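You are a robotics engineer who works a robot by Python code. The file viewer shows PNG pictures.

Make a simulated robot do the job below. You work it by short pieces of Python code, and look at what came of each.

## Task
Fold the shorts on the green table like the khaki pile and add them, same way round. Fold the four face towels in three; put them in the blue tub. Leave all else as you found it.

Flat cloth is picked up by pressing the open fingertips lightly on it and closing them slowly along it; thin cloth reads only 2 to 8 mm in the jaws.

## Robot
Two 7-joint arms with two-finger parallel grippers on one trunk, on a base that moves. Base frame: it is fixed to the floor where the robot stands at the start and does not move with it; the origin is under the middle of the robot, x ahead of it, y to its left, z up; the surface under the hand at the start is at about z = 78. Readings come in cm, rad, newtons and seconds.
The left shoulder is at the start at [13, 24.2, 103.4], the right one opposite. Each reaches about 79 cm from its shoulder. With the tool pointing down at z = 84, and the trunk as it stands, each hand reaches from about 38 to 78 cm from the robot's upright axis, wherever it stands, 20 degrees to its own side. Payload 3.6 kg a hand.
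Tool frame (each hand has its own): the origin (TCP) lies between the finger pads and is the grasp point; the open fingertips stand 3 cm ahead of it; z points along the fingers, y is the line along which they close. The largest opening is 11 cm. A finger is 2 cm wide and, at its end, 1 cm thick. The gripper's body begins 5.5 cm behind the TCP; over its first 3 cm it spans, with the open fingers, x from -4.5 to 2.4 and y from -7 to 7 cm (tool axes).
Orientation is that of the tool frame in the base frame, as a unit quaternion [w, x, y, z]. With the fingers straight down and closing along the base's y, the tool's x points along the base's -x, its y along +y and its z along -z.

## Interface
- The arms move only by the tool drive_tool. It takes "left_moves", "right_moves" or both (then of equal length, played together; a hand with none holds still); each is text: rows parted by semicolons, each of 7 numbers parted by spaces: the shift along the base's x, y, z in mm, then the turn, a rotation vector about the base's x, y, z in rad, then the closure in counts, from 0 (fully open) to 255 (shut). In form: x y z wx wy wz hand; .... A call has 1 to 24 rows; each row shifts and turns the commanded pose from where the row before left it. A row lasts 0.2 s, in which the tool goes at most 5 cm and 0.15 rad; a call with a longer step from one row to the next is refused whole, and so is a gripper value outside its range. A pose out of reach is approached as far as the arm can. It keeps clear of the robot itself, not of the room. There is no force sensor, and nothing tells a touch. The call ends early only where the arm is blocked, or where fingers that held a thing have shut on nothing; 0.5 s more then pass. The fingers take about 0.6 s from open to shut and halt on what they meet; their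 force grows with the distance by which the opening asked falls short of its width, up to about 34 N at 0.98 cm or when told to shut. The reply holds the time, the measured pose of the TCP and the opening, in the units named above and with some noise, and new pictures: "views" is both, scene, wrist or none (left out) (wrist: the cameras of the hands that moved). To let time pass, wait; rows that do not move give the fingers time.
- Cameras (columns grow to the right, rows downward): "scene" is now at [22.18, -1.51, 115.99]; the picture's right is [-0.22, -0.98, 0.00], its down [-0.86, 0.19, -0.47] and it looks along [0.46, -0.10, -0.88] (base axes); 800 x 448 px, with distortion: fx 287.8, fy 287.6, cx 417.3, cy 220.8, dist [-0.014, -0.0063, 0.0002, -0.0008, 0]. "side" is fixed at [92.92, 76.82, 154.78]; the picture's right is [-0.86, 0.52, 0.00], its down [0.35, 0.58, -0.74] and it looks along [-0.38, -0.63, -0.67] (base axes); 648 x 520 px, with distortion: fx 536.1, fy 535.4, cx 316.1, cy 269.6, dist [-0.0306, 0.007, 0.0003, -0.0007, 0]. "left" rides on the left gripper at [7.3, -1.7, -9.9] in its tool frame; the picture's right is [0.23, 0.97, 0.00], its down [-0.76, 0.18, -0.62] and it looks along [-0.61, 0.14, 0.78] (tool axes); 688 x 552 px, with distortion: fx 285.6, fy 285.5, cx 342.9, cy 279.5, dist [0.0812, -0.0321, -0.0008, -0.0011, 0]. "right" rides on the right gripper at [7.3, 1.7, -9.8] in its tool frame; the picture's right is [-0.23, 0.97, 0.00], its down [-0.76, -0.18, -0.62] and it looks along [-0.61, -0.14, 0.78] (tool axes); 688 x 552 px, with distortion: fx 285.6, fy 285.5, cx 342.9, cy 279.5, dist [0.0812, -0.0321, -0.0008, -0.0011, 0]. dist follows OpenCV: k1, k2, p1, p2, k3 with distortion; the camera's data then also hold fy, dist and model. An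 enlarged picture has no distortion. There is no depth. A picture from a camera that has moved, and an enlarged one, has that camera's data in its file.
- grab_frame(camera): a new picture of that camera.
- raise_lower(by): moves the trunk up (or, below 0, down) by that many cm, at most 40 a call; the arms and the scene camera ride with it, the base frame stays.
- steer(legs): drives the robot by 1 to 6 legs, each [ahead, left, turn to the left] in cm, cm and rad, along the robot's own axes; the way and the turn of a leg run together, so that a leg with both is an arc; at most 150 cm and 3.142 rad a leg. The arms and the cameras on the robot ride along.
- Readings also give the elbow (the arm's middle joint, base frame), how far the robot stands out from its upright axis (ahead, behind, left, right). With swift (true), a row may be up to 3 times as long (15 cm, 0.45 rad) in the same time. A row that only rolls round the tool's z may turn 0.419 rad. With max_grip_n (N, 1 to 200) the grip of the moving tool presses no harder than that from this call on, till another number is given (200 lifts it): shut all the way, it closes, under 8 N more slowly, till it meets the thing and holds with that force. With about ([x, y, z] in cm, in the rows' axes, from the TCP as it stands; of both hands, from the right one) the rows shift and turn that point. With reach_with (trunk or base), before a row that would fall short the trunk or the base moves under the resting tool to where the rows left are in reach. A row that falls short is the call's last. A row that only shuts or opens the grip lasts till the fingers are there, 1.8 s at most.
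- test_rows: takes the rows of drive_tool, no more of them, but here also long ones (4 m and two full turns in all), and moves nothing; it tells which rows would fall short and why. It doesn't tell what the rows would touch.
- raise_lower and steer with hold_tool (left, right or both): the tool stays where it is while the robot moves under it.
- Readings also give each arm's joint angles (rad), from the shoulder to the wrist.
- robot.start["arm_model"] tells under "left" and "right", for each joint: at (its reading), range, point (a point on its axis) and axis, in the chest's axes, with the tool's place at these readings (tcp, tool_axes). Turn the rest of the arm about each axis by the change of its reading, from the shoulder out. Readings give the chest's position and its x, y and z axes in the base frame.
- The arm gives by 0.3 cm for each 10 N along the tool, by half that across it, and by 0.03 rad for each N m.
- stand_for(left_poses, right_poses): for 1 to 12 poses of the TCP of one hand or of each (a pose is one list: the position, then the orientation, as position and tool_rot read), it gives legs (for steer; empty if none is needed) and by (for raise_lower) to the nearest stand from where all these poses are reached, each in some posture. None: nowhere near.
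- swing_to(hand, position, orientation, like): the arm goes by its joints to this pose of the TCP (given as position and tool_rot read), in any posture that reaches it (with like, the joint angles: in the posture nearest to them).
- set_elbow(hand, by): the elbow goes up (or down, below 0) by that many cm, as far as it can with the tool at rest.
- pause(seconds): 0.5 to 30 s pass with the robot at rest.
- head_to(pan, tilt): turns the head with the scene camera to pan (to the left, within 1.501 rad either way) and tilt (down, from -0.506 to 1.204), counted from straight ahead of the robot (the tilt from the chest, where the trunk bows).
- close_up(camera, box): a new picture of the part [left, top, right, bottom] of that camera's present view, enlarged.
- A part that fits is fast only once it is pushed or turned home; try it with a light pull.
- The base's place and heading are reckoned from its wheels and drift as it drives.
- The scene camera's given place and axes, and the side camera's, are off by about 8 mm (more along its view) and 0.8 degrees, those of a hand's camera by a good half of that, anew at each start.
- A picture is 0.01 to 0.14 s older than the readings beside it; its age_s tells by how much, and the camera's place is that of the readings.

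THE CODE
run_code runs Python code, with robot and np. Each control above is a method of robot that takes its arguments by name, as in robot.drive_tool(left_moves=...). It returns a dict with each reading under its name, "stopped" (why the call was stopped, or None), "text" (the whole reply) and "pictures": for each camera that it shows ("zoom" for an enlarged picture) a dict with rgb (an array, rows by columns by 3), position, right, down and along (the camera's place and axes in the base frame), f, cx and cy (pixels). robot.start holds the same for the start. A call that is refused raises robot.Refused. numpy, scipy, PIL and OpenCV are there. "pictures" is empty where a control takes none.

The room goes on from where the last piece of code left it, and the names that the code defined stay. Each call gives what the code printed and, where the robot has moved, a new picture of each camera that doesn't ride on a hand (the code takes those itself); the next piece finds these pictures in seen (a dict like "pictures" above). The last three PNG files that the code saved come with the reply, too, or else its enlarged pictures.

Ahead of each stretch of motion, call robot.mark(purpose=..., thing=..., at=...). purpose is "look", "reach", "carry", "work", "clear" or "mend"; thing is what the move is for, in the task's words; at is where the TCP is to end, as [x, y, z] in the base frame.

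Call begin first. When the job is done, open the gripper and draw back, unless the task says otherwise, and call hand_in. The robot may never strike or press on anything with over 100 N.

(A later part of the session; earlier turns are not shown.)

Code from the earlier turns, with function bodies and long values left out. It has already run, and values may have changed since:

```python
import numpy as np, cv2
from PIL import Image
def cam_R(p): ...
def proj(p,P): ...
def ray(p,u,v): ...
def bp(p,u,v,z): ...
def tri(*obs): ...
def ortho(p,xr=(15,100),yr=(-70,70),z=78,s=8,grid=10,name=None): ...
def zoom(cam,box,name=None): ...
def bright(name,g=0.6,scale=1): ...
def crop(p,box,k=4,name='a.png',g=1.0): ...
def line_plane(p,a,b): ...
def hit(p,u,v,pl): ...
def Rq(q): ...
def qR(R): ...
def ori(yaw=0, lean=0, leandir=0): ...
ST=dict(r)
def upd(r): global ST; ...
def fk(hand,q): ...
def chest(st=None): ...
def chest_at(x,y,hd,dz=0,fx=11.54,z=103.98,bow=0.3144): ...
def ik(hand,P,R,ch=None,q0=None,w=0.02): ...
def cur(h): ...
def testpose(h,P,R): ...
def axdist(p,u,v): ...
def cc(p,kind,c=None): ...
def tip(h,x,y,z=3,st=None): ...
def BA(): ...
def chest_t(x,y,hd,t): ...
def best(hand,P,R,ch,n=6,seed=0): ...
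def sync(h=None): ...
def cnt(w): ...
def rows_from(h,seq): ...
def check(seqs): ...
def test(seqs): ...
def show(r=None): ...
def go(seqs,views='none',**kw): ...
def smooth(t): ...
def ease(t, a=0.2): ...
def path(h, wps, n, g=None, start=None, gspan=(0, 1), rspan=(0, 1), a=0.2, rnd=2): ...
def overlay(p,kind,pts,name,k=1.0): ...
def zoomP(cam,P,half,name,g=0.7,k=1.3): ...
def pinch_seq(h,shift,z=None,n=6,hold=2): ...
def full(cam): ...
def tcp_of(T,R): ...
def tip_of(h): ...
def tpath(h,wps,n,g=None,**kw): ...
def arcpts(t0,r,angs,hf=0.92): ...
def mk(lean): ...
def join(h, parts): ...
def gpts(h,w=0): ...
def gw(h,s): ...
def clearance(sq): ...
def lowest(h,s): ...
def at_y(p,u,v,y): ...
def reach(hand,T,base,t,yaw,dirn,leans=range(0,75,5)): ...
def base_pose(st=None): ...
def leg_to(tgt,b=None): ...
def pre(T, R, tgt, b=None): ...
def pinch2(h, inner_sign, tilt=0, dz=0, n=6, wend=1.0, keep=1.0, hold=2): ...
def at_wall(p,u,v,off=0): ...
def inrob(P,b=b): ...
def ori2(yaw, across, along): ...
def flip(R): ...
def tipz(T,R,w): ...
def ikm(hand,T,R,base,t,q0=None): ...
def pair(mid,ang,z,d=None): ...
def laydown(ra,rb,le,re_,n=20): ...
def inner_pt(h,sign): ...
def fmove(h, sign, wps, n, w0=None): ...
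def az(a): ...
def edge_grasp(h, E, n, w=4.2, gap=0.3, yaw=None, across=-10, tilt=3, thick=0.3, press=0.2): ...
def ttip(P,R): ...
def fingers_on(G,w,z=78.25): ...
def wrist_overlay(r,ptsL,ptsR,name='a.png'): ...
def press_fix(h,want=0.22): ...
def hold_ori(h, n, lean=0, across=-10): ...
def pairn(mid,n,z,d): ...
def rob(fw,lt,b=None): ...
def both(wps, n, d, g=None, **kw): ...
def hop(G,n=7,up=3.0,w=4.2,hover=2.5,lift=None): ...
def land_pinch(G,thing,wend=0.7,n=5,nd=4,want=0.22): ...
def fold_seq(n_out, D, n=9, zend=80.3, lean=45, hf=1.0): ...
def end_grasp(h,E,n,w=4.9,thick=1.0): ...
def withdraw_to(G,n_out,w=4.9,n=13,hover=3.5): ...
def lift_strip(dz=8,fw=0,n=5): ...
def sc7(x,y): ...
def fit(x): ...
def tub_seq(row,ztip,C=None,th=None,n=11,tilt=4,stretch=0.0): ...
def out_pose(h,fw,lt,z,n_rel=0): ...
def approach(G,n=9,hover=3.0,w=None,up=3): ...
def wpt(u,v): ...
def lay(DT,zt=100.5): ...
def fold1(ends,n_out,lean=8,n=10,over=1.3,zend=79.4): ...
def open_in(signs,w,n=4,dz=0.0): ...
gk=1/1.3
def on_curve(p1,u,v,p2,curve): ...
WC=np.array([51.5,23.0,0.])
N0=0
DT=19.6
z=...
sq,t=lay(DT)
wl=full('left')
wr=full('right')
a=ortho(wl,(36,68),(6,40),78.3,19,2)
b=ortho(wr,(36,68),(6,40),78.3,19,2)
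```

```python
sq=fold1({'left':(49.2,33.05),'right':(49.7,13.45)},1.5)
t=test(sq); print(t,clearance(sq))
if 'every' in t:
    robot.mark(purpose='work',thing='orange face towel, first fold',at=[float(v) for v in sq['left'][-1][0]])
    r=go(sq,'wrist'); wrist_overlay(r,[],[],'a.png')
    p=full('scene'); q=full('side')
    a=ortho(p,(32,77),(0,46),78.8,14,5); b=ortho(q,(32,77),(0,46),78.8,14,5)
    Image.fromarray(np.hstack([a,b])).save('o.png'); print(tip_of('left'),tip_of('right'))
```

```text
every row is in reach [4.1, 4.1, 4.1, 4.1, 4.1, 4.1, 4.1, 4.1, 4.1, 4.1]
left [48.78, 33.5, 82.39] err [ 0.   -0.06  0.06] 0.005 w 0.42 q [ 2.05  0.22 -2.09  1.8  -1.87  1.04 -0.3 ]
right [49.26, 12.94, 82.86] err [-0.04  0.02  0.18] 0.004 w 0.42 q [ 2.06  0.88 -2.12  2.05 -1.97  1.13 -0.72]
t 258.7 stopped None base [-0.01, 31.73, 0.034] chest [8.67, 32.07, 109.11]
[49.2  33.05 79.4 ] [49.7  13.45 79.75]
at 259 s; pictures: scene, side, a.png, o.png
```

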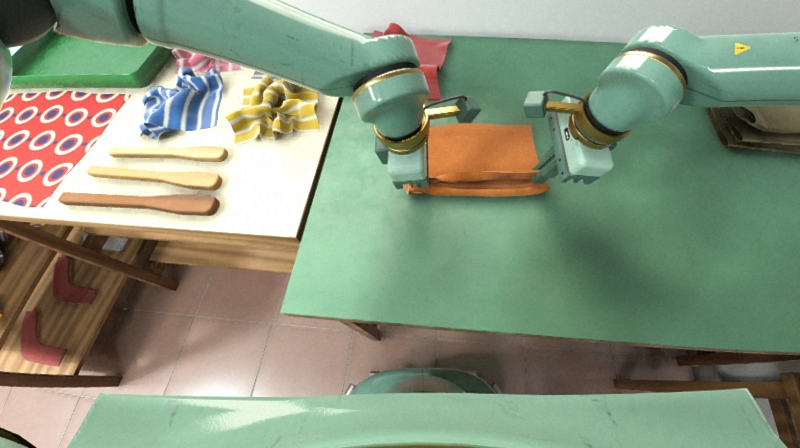

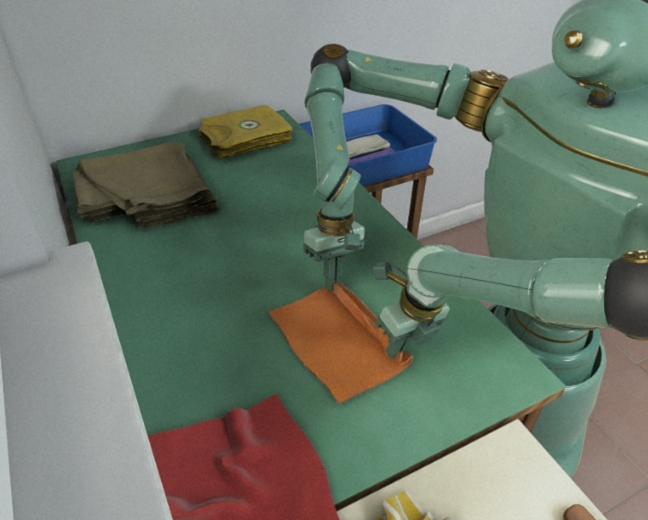

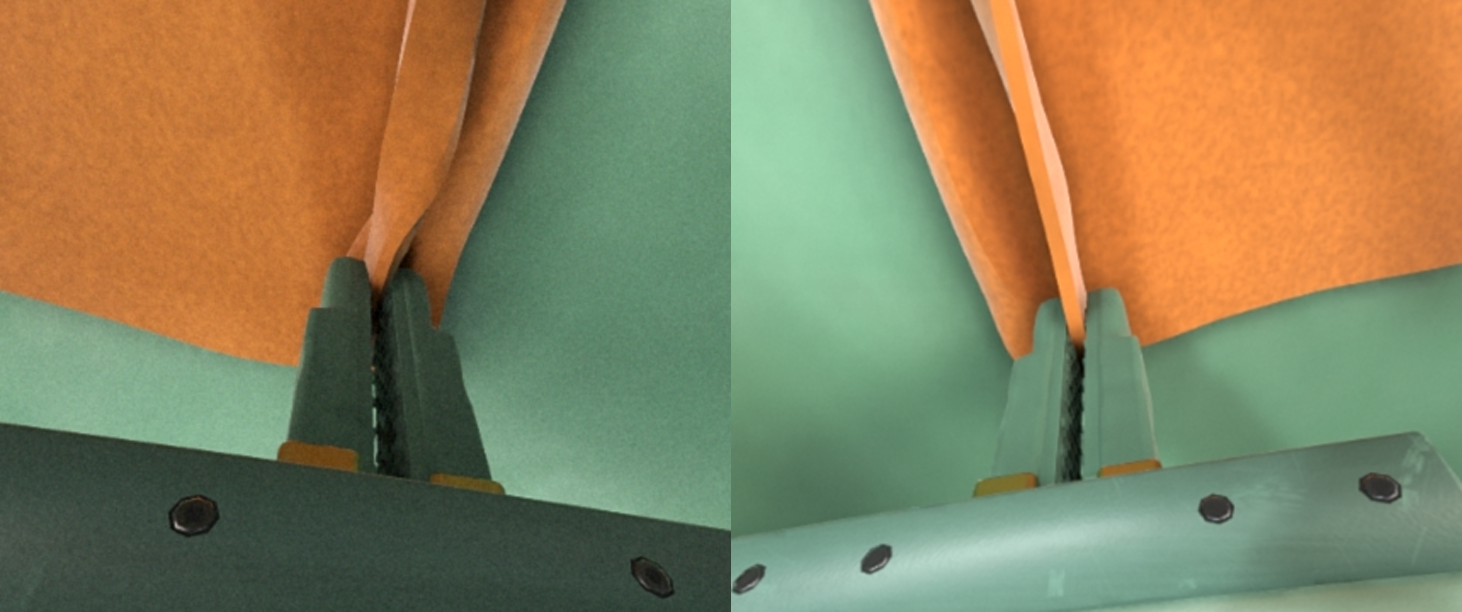

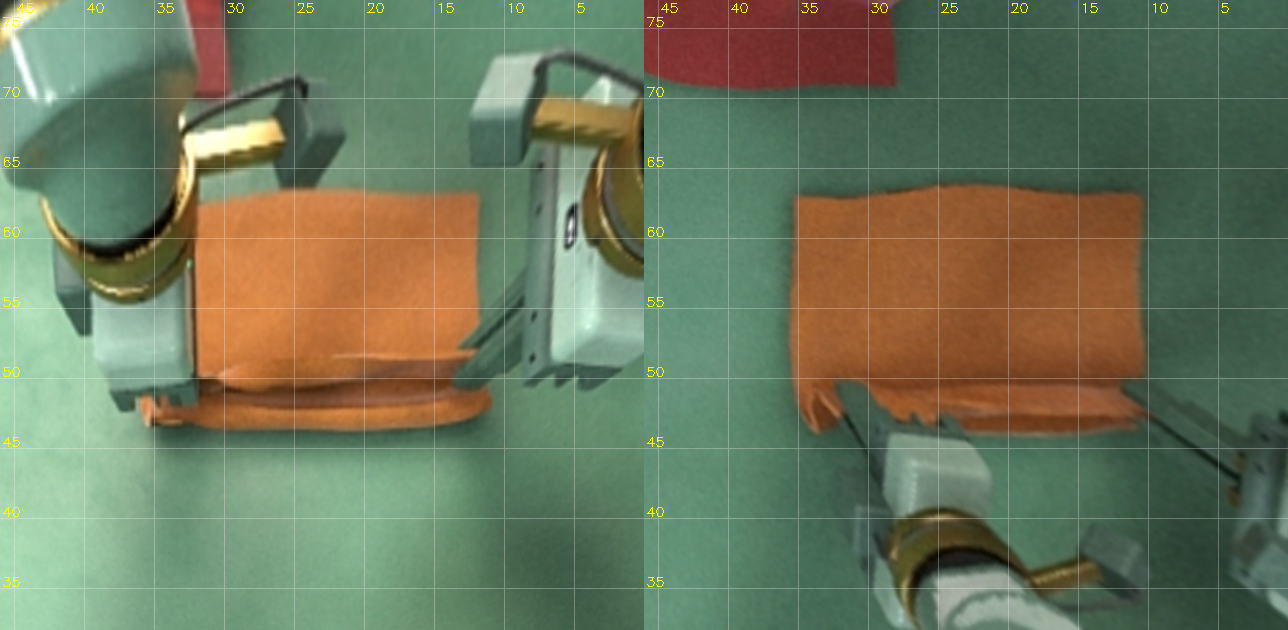

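```python
sq=open_in({'left':1,'right':-1},5.5)
print(test(sq))
robot.mark(purpose='clear',thing='orange face towel',at=[float(v) for v in sq['left'][-1][0]])
r=go(sq,'wrist'); wrist_overlay(r,[],[],'a.png')
z=zoomP('scene',(53,23,79),90,'b.png')
z2=zoomP('side',(53,23,79),90,'c.png')
```

```text
every row is in reach
left [51.32, 33.61, 82.73] err [ 0.03 -0.02  0.05] 0.002 w 5.42 q [ 2.04  0.22 -2.08  1.7  -1.81  1.06 -0.42]
right [51.88, 12.94, 83.08] err [ 0.06 -0.04  0.05] 0.004 w 5.53 q [ 2.05  0.84 -2.1   1.95 -1.91  1.14 -0.8 ]
t 259.8 stopped None base [-0.01, 31.73, 0.034] chest [8.76, 32.06, 109.09]
at 260 s; pictures: scene, side, a.png, b.png, c.png
```

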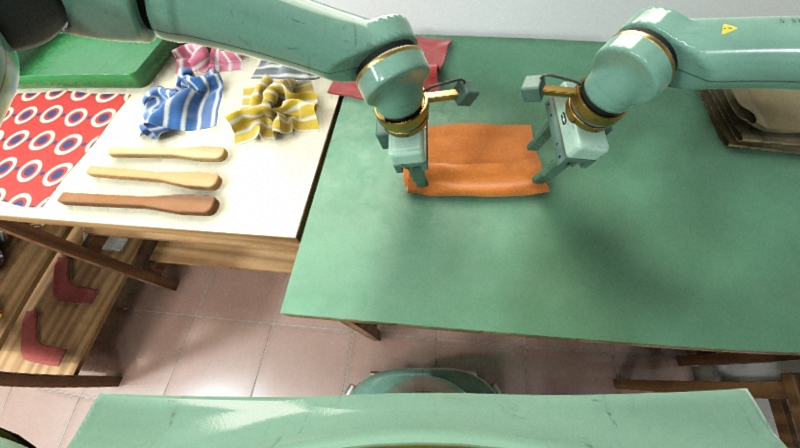

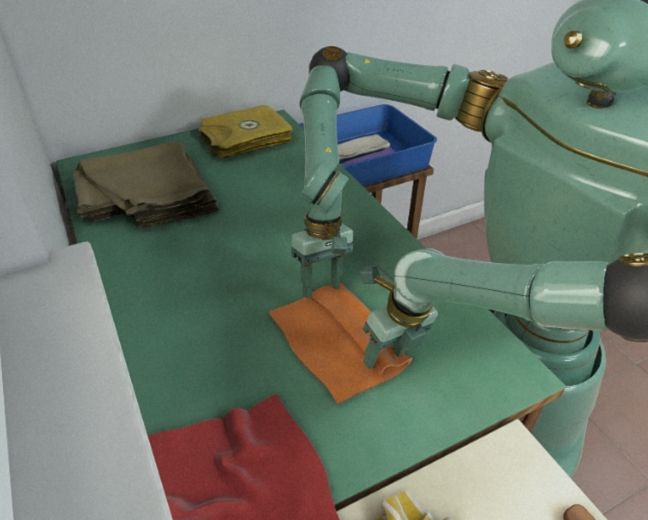

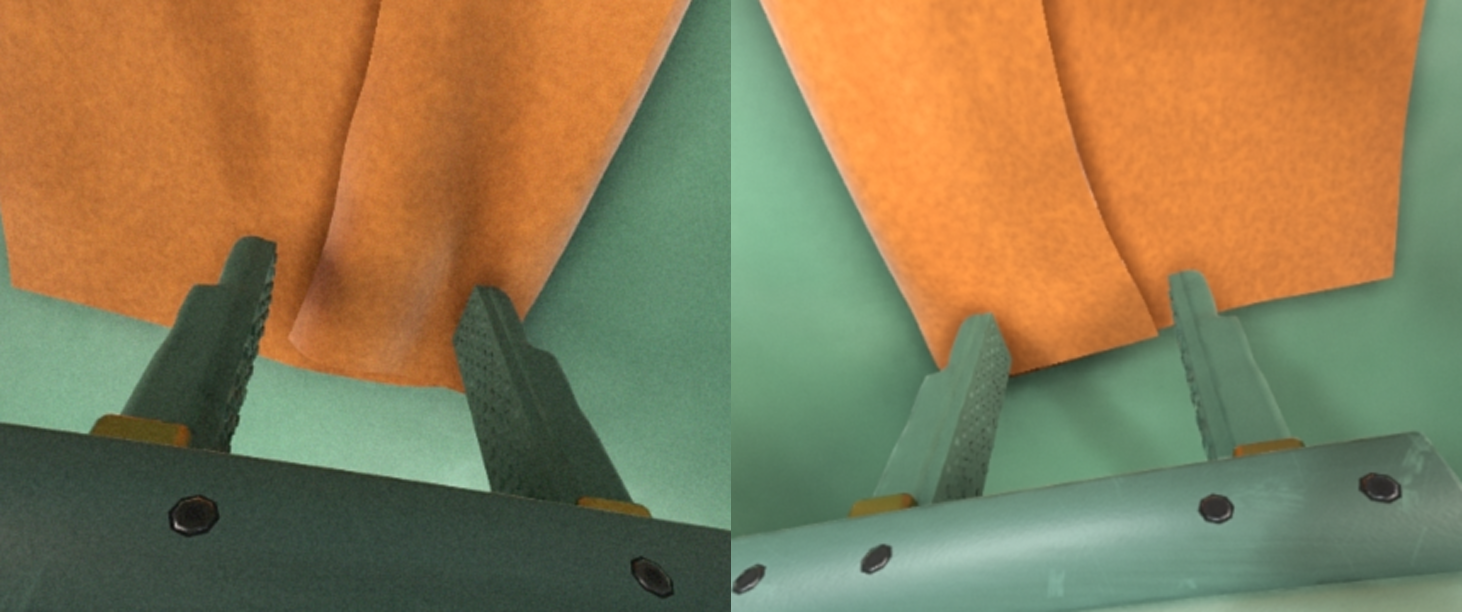

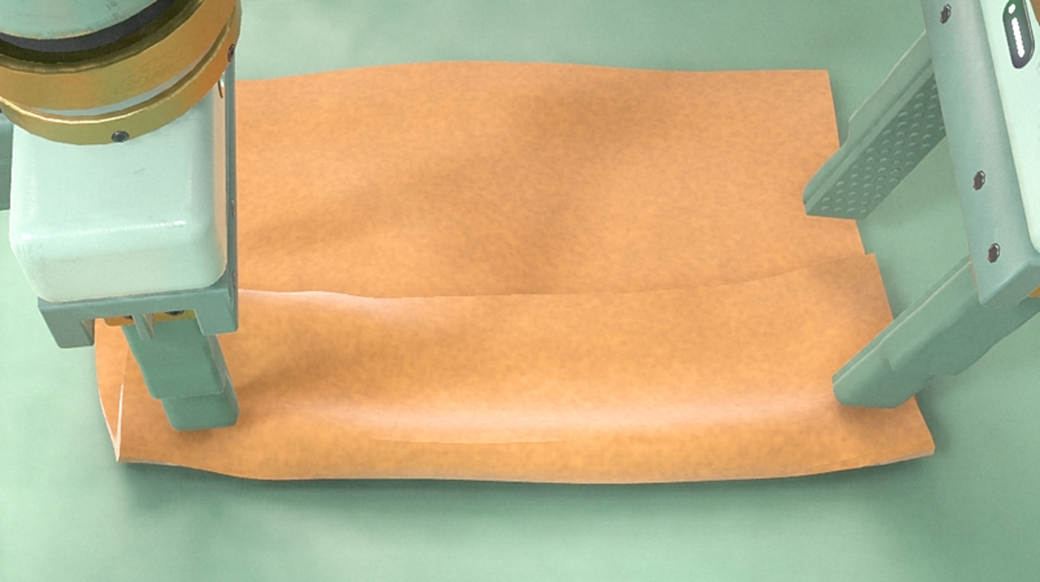

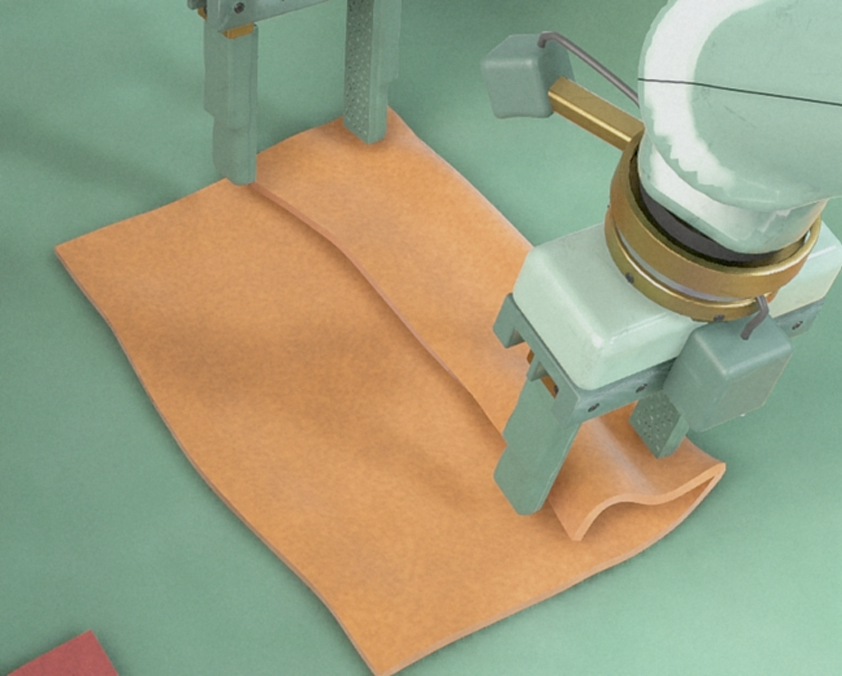

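```python
wl=cc(r['pictures']['left'],'left'); wr=cc(r['pictures']['right'],'right')
def wpx(u,v,right=False): return ((u-(731 if right else 0))/1.7+130, v/1.7+60)
for nm,w_,pts,rt in (('L',wl,[(13,287),(0,205)],False),('R',wr,[(1393,277),(1405,150),(1424,0)],True)):
    print(nm,[np.round(bp(w_,*wpx(u,v,rt),78.3),2).tolist() for u,v in pts])
print('flap',bp(wl,*wpx(290,338),78.8),bp(wl,*wpx(380,0),78.8),bp(wr,*wpx(1157,333,True),78.8),bp(wr,*wpx(1043,0,True),78.8))
print('apex',bp(wl,*wpx(525,318),78.8),bp(wl,*wpx(690,0),79),bp(wr,*wpx(938,370,True),78.8),bp(wr,*wpx(762,0,True),79))
```

```text
L [[63.19, 36.68, 78.3], [63.33, 34.03, 78.3]]
R [[63.23, 11.75, 78.3], [63.16, 15.96, 78.3], [63.22, 19.79, 78.3]]
flap [53.85295739 35.57554935 78.8       ] [53.24587531 26.44678434 78.8       ] [54.49051863 11.83291602 78.8       ] [52.74087858 21.66591621 78.8       ]
apex [46.91266848 32.84931846 78.8       ] [46.54998513 24.99154888 79.        ] [46.61055138 12.23292885 78.8       ] [46.07737227 22.71162327 79.        ]
at 260 s; pictures: none, as the robot has not moved
```

```python
G={'left':edge_grasp('left',(63.15,34.2),0,w=4.0),'right':edge_grasp('right',(63.1,14.2),0,w=4.0)}
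sq=hop(G,6,2.6,4.0,2.6)
t=test(sq); print(t, clearance(sq))
if 'every' in t:
    robot.mark(purpose='reach',thing='orange face towel, far corners',at=[float(v) for v in G['left'][0]])
    r=go(sq,'wrist')
    wrist_overlay(r,fingers_on(G['left'],4.0),fingers_on(G['right'],4.0),'a.png')
    p=full('scene'); q=full('side')
    a=ortho(p,(32,77),(0,46),78.8,14,5); b=ortho(q,(32,77),(0,46),78.8,14,5)
    Image.fromarray(np.hstack([a,b])).save('o.png')
```

```text
every row is in reach [4.1, 4.2, 4.3, 4.4, 4.4, 4.5]
left [61.65, 34.71, 83.55] err [ 0.05 -0.01 -0.  ] 0.005 w 3.92 q [ 1.9   0.04 -2.01  0.93 -1.46  1.41 -1.23]
right [61.63, 13.69, 83.95] err [0.08 0.01 0.05] 0.006 w 3.88 q [ 1.96  0.55 -2.02  1.29 -1.56  1.4  -1.32]
t 261.7 stopped None base [-0.01, 31.73, 0.034] chest [8.78, 32.07, 109.09]
at 262 s; pictures: scene, side, a.png, o.png
```

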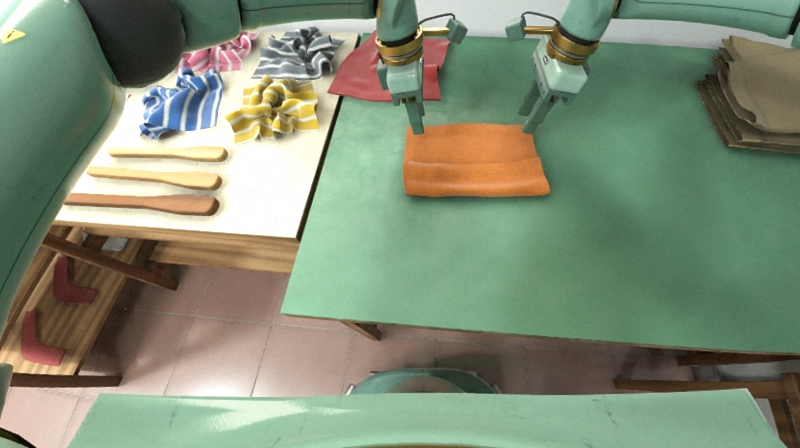

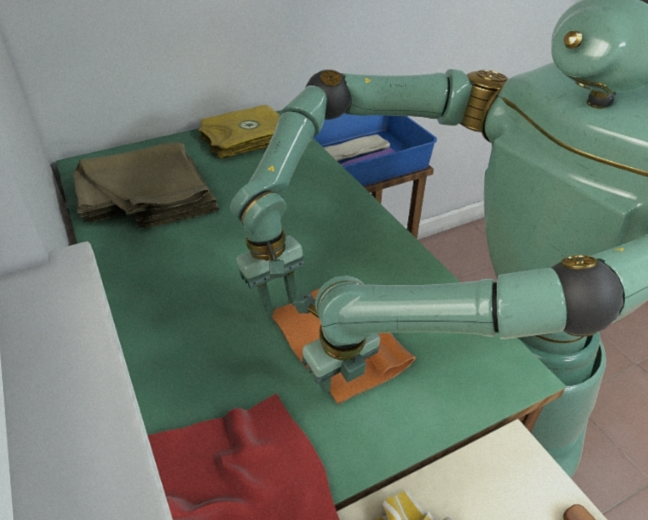

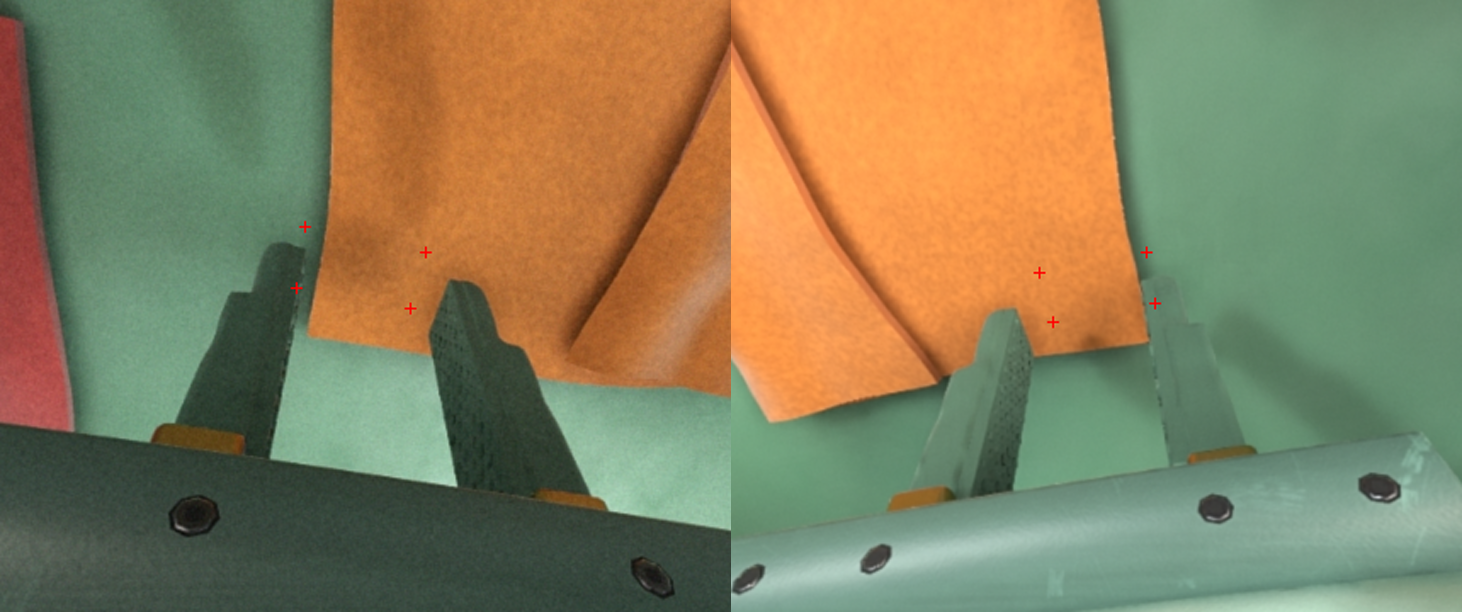

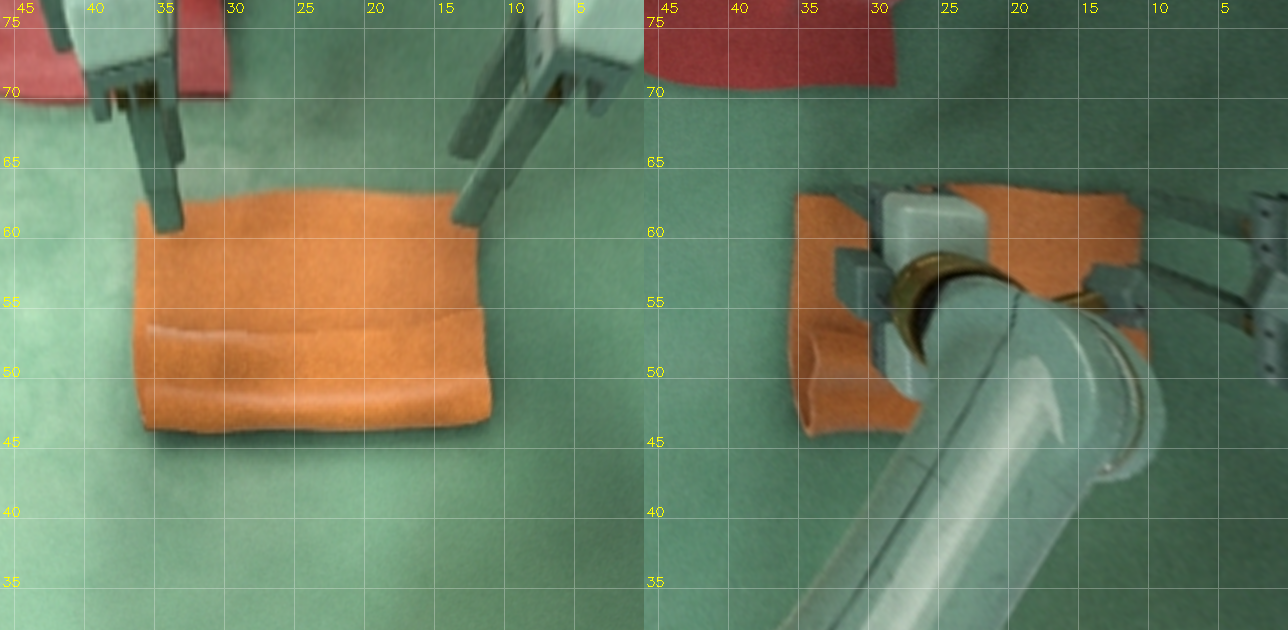

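```python
G={'left':edge_grasp('left',(62.8,34.15),0,w=4.0),'right':edge_grasp('right',(63.2,14.2),0,w=4.0)}
r=land_pinch(G,'')
wrist_overlay(r,[],[],'a.png')
print(tip_of('left'),tip_of('right'))
```

```text
left [61.29, 34.69, 81.32] err [0.04 0.02 0.37] 0.003 w 3.88 q [ 1.86  0.04 -2.02  0.94 -1.48  1.36 -1.21]
right [61.69, 13.69, 81.59] err [0.04 0.01 0.29] 0.005 w 3.92 q [ 1.9   0.54 -2.02  1.25 -1.56  1.35 -1.32]
t 262.7 stopped None base [-0.01, 31.73, 0.034] chest [8.7, 32.06, 109.14]
left [59.56, 34.59, 81.42] err [-0.04 -0.08  0.26] 0.005 w 0.45 q [ 1.88  0.09 -2.02  1.07 -1.49  1.32 -1.12]
right [60.05, 13.69, 81.68] err [0.05 0.01 0.29] 0.008 w 0.45 q [ 1.92  0.59 -2.02  1.36 -1.59  1.32 -1.25]
t 265.0 stopped None base [-0.01, 31.73, 0.034] chest [8.67, 32.06, 109.13]
[59.44952034 34.15       78.20598   ] [59.84952034 14.2        78.43775159]
at 265 s; pictures: scene, side, a.png
```

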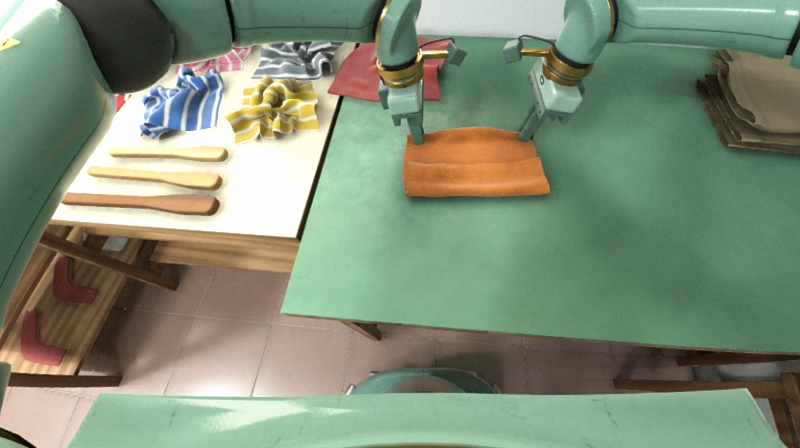

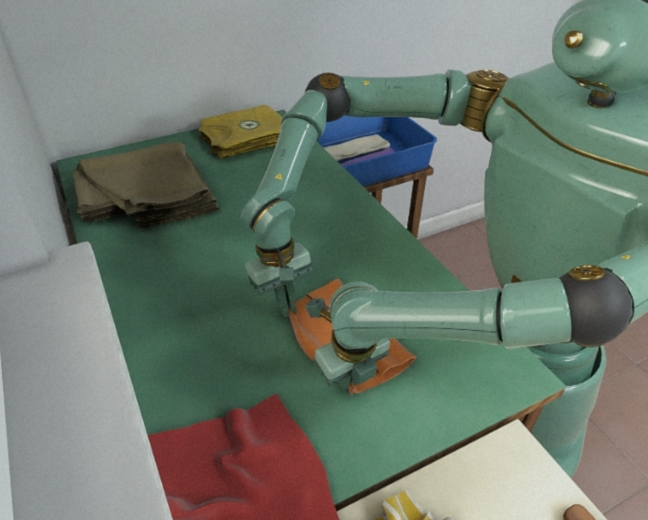

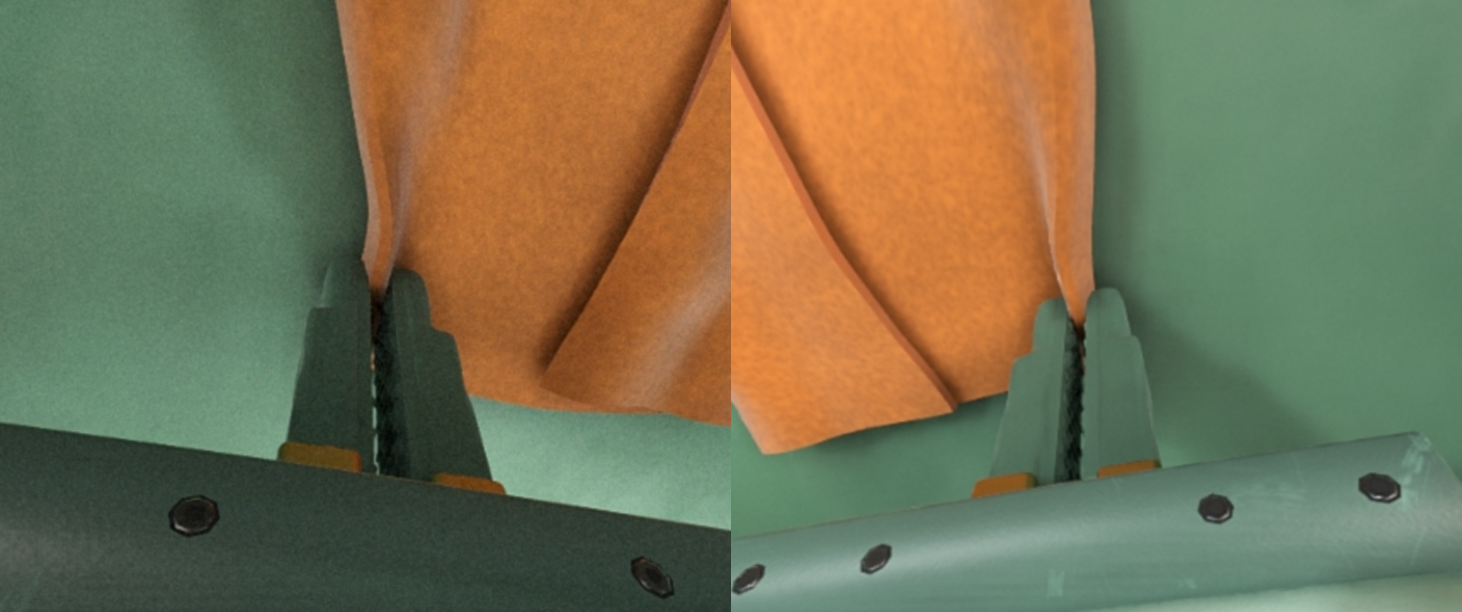

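```python
sq=fold_seq(2,{'left':9.8,'right':9.8},lean=35,zend=80.3)
t=test(sq); print(t,clearance(sq))
if 'every' in t:
    robot.mark(purpose='work',thing='orange face towel, second fold',at=[float(v) for v in sq['left'][-1][0]])
    r=go(sq,'wrist'); wrist_overlay(r,[],[],'a.png')
    p=full('scene'); q=full('side')
    a=ortho(p,(32,77),(0,46),79,14,5); b=ortho(q,(32,77),(0,46),79,14,5)
    Image.fromarray(np.hstack([a,b])).save('o.png')
```

```text
every row is in reach [4.4, 4.4, 4.4, 4.4, 4.4, 4.4, 4.4, 4.4, 4.4]
left [47.92, 34.24, 82.76] err [-0.02 -0.03  0.04] 0.007 w 0.42 q [ 2.14  0.13 -2.25  2.1  -2.68  1.2   0.37]
right [48.43, 13.33, 83.08] err [0.05 0.05 0.01] 0.004 w 0.42 q [ 1.99  0.98 -2.18  2.36 -2.86  1.15 -0.2 ]
t 267.4 stopped None base [-0.01, 31.73, 0.034] chest [8.7, 32.08, 109.19]
at 267 s; pictures: scene, side, a.png, o.png
```

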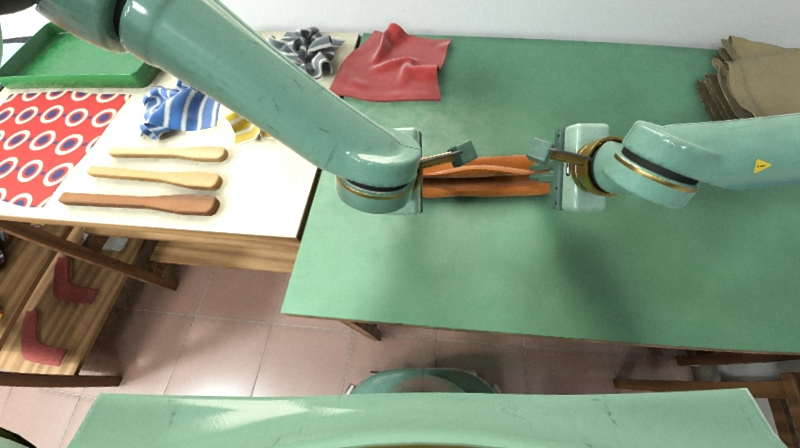

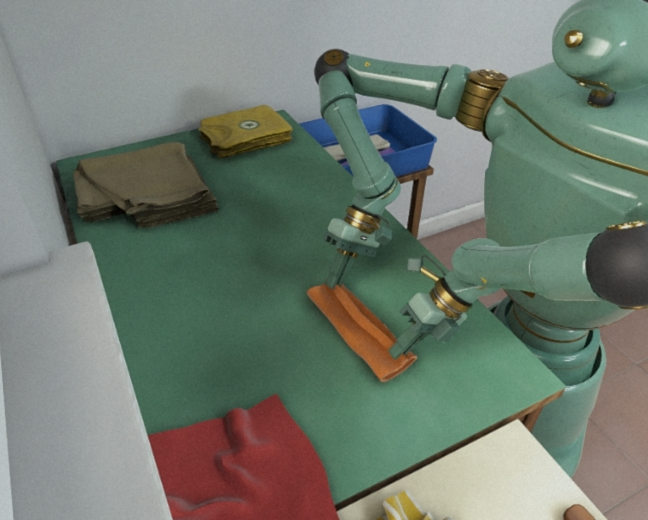

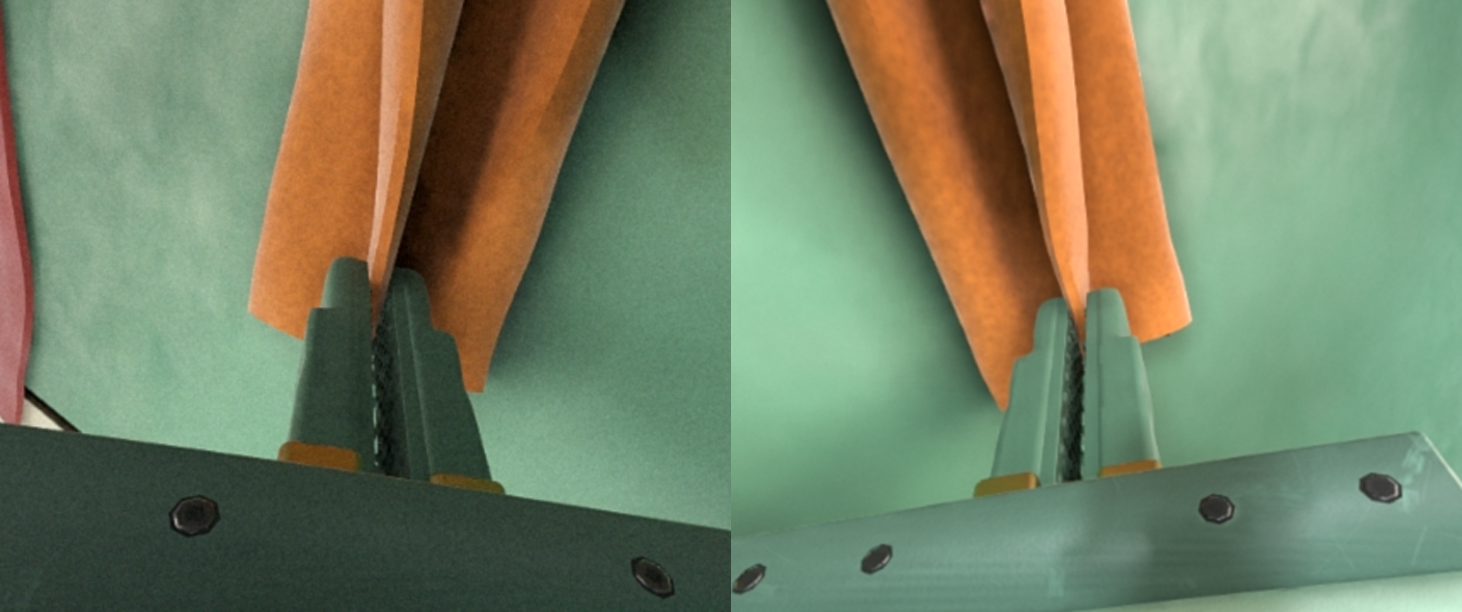

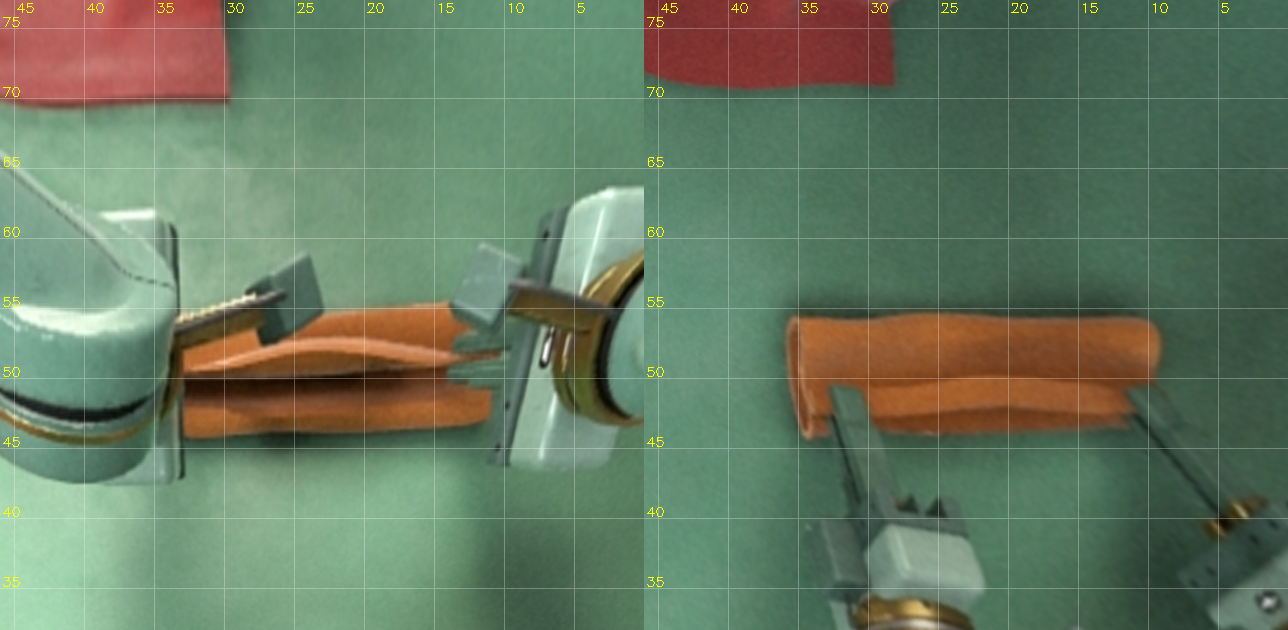

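```python
Gend={'left':end_grasp('left',(50.1,36.5),91.5),'right':end_grasp('right',(50.6,11.1),-88.5)}
sq1=open_in({'left':1,'right':-1},4.5)
t=test(sq1); print(t)
robot.mark(purpose='clear',thing='orange face towel',at=[float(v) for v in sq1['left'][-1][0]])
r=go(sq1)
sq=withdraw_to(Gend,2)
t=test(sq); print(t,clearance(sq))
if 'every' in t:
    robot.mark(purpose='reach',thing='folded orange face towel, ends',at=[float(v) for v in Gend['left'][0]])
    r=go(sq,'wrist'); sync()
    wrist_overlay(r,fingers_on(Gend['left'],4.9,78.9),fingers_on(Gend['right'],4.9,78.9),'a.png')
    p=full('scene'); q=full('side')
    a=ortho(p,(32,77),(0,46),79,14,5); b=ortho(q,(32,77),(0,46),79,14,5)
    Image.fromarray(np.hstack([a,b])).save('o.png')
```

```text
every row is in reach
left [49.64, 34.23, 83.96] err [ 0.03 -0.1   0.07] 0.002 w 4.51 q [ 2.16  0.15 -2.23  2.06 -2.62  1.16  0.31]
right [50.11, 13.27, 84.3] err [ 0.06 -0.07  0.06] 0.003 w 4.51 q [ 2.02  0.97 -2.16  2.31 -2.76  1.12 -0.25]
t 268.6 stopped None base [-0.01, 31.73, 0.034] chest [8.7, 32.07, 109.19]
every row is in reach [4.4, 4.4, 4.4, 4.4, 4.3, 4.3, 4.6, 5.1, 5.9, 7.0, 8.3, 9.6, 11.1, 11.7, 11.5, 11.4, 11.5]
left [50.14, 34.79, 84.79] err [-0.   -0.1   0.01] 0.007 w 4.79 q [ 2.15  0.2  -2.17  1.67 -1.47  1.03 -2.18]
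right [50.62, 12.64, 85.14] err [ 0.06 -0.07  0.01] 0.006 w 4.79 q [ 2.2   0.78 -2.23  1.9  -1.65  1.17 -2.5 ]
t 272.5 stopped None base [-0.01, 31.73, 0.034] chest [8.7, 32.07, 109.2]
at 272 s; pictures: scene, side, a.png, o.png
```

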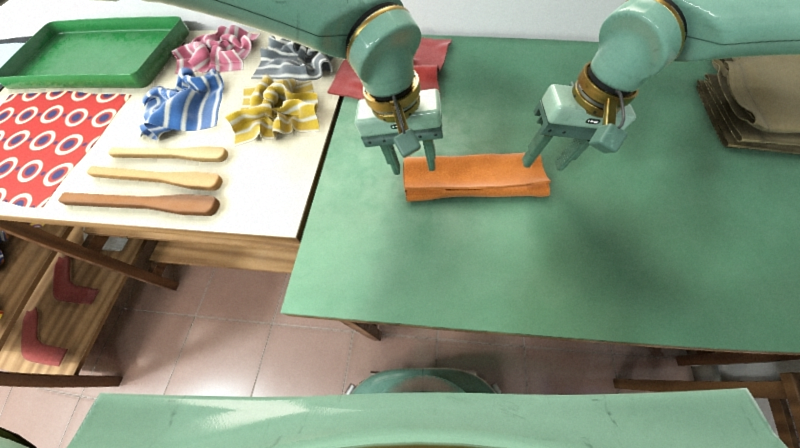

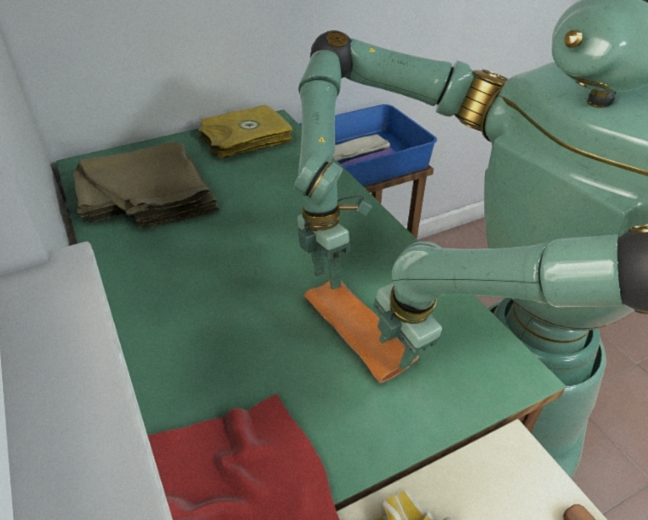

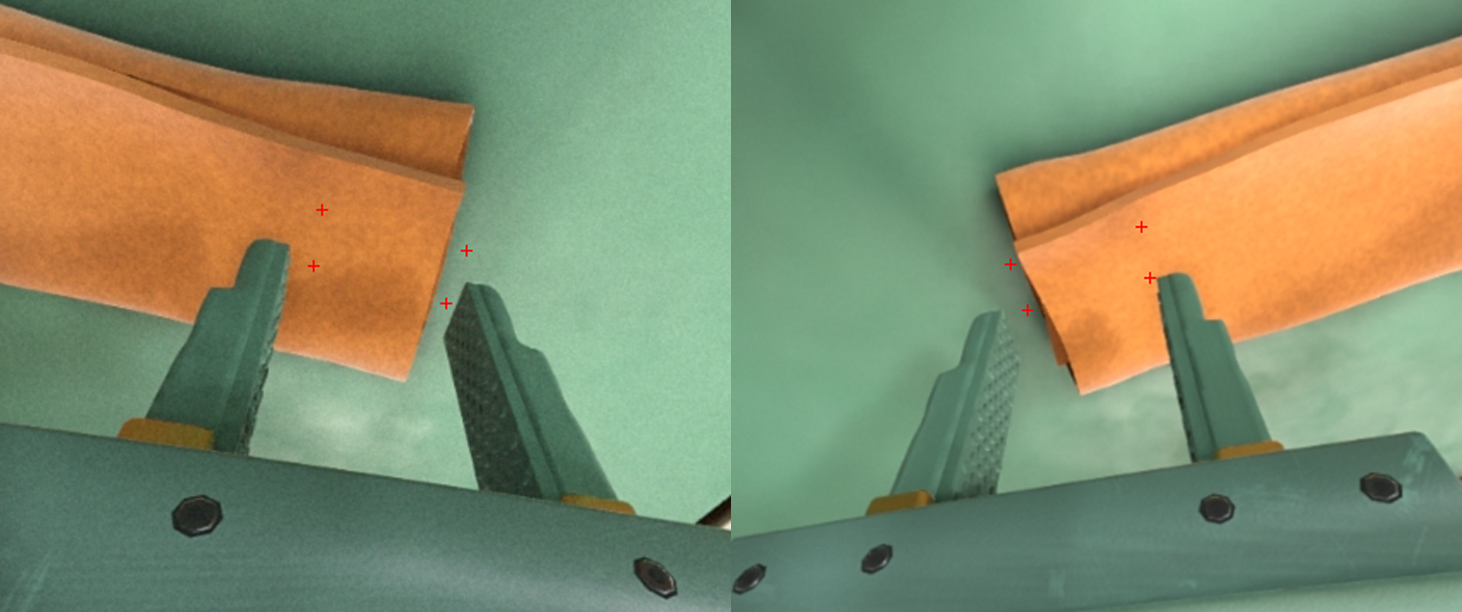

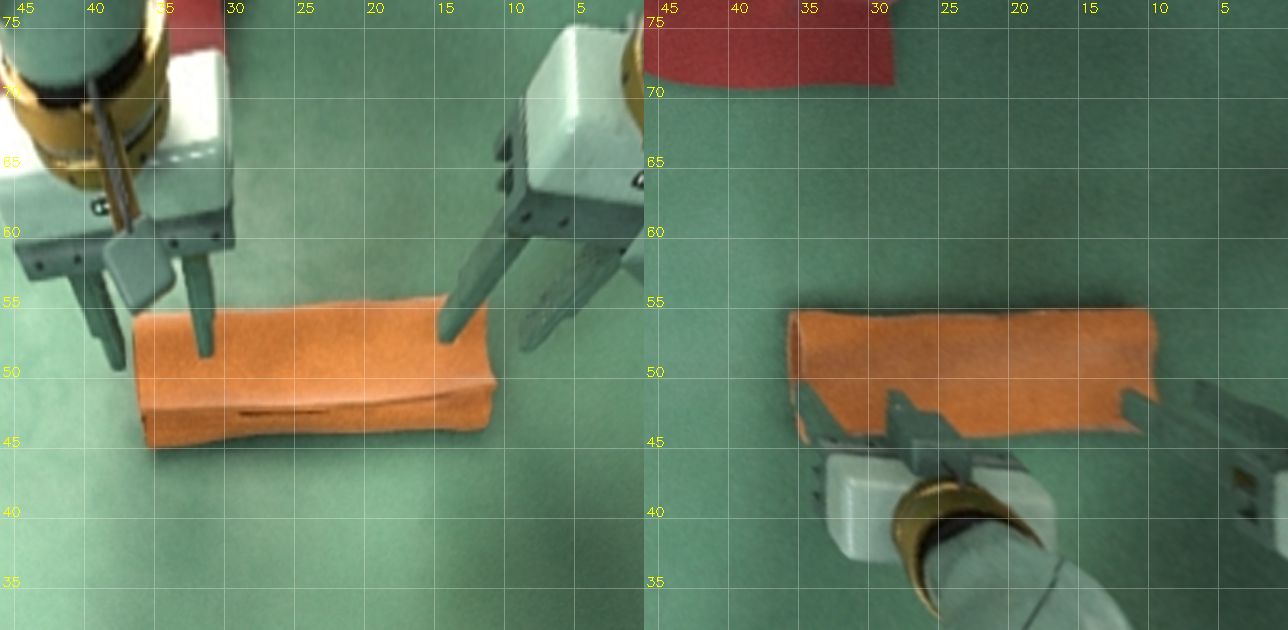

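```python
Gend={'left':end_grasp('left',(50.1,36.4),91.5),'right':end_grasp('right',(50.9,10.85),-88.5)}
r=land_pinch(Gend,'',wend=1.5)
wrist_overlay(r,[],[],'a.png')
print(tip_of('left'),tip_of('right'))
if min(ST['left_width'],ST['right_width'])>0.6:
    sq=lift_strip(8.5,1); print(test(sq))
    robot.mark(purpose='carry',thing='folded orange face towel',at=[float(v) for v in sq['left'][-1][0]])
    r=go(sq,'wrist'); wrist_overlay(r,[],[],'c.png')
    z=zoomP('side',(52,24,86),75,'b.png')
```

```text
left [50.17, 34.78, 81.61] err [ 0.03 -0.01  0.33] 0.007 w 4.79 q [ 2.09  0.18 -2.2   1.65 -1.51  0.98 -2.13]
right [50.83, 12.54, 81.8] err [-0.03  0.08  0.17] 0.006 w 4.83 q [ 2.11  0.76 -2.24  1.87 -1.68  1.1  -2.47]
t 273.6 stopped None base [-0.01, 31.73, 0.034] chest [8.61, 32.09, 109.22]
left [50.22, 33.04, 81.92] err [ 0.03 -0.07  0.29] 0.006 w 0.91 q [ 2.08  0.13 -2.18  1.61 -1.5   1.   -2.13]
right [50.77, 14.22, 82.05] err [-0.04  0.08  0.15] 0.003 w 0.88 q [ 2.11  0.72 -2.22  1.87 -1.69  1.1  -2.43]
t 275.9 stopped None base [-0.01, 31.73, 0.034] chest [8.62, 32.07, 109.2]
[50.19840527 32.64205445 78.66287357] [50.80159473 14.60794555 78.93267415]
every row is in reach
left [51.24, 33.05, 90.14] err [ 0.05 -0.09  0.01] 0.007 w 0.84 q [ 2.22  0.17 -2.09  1.6  -1.41  1.18 -2.26]
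right [51.8, 14.23, 90.38] err [-0.01  0.06 -0.02] 0.002 w 0.84 q [ 2.27  0.74 -2.15  1.86 -1.58  1.3  -2.55]
t 278.8 stopped None base [-0.01, 31.73, 0.034] chest [8.72, 32.06, 109.19]
at 279 s; pictures: scene, side, a.png, c.png, b.png
```

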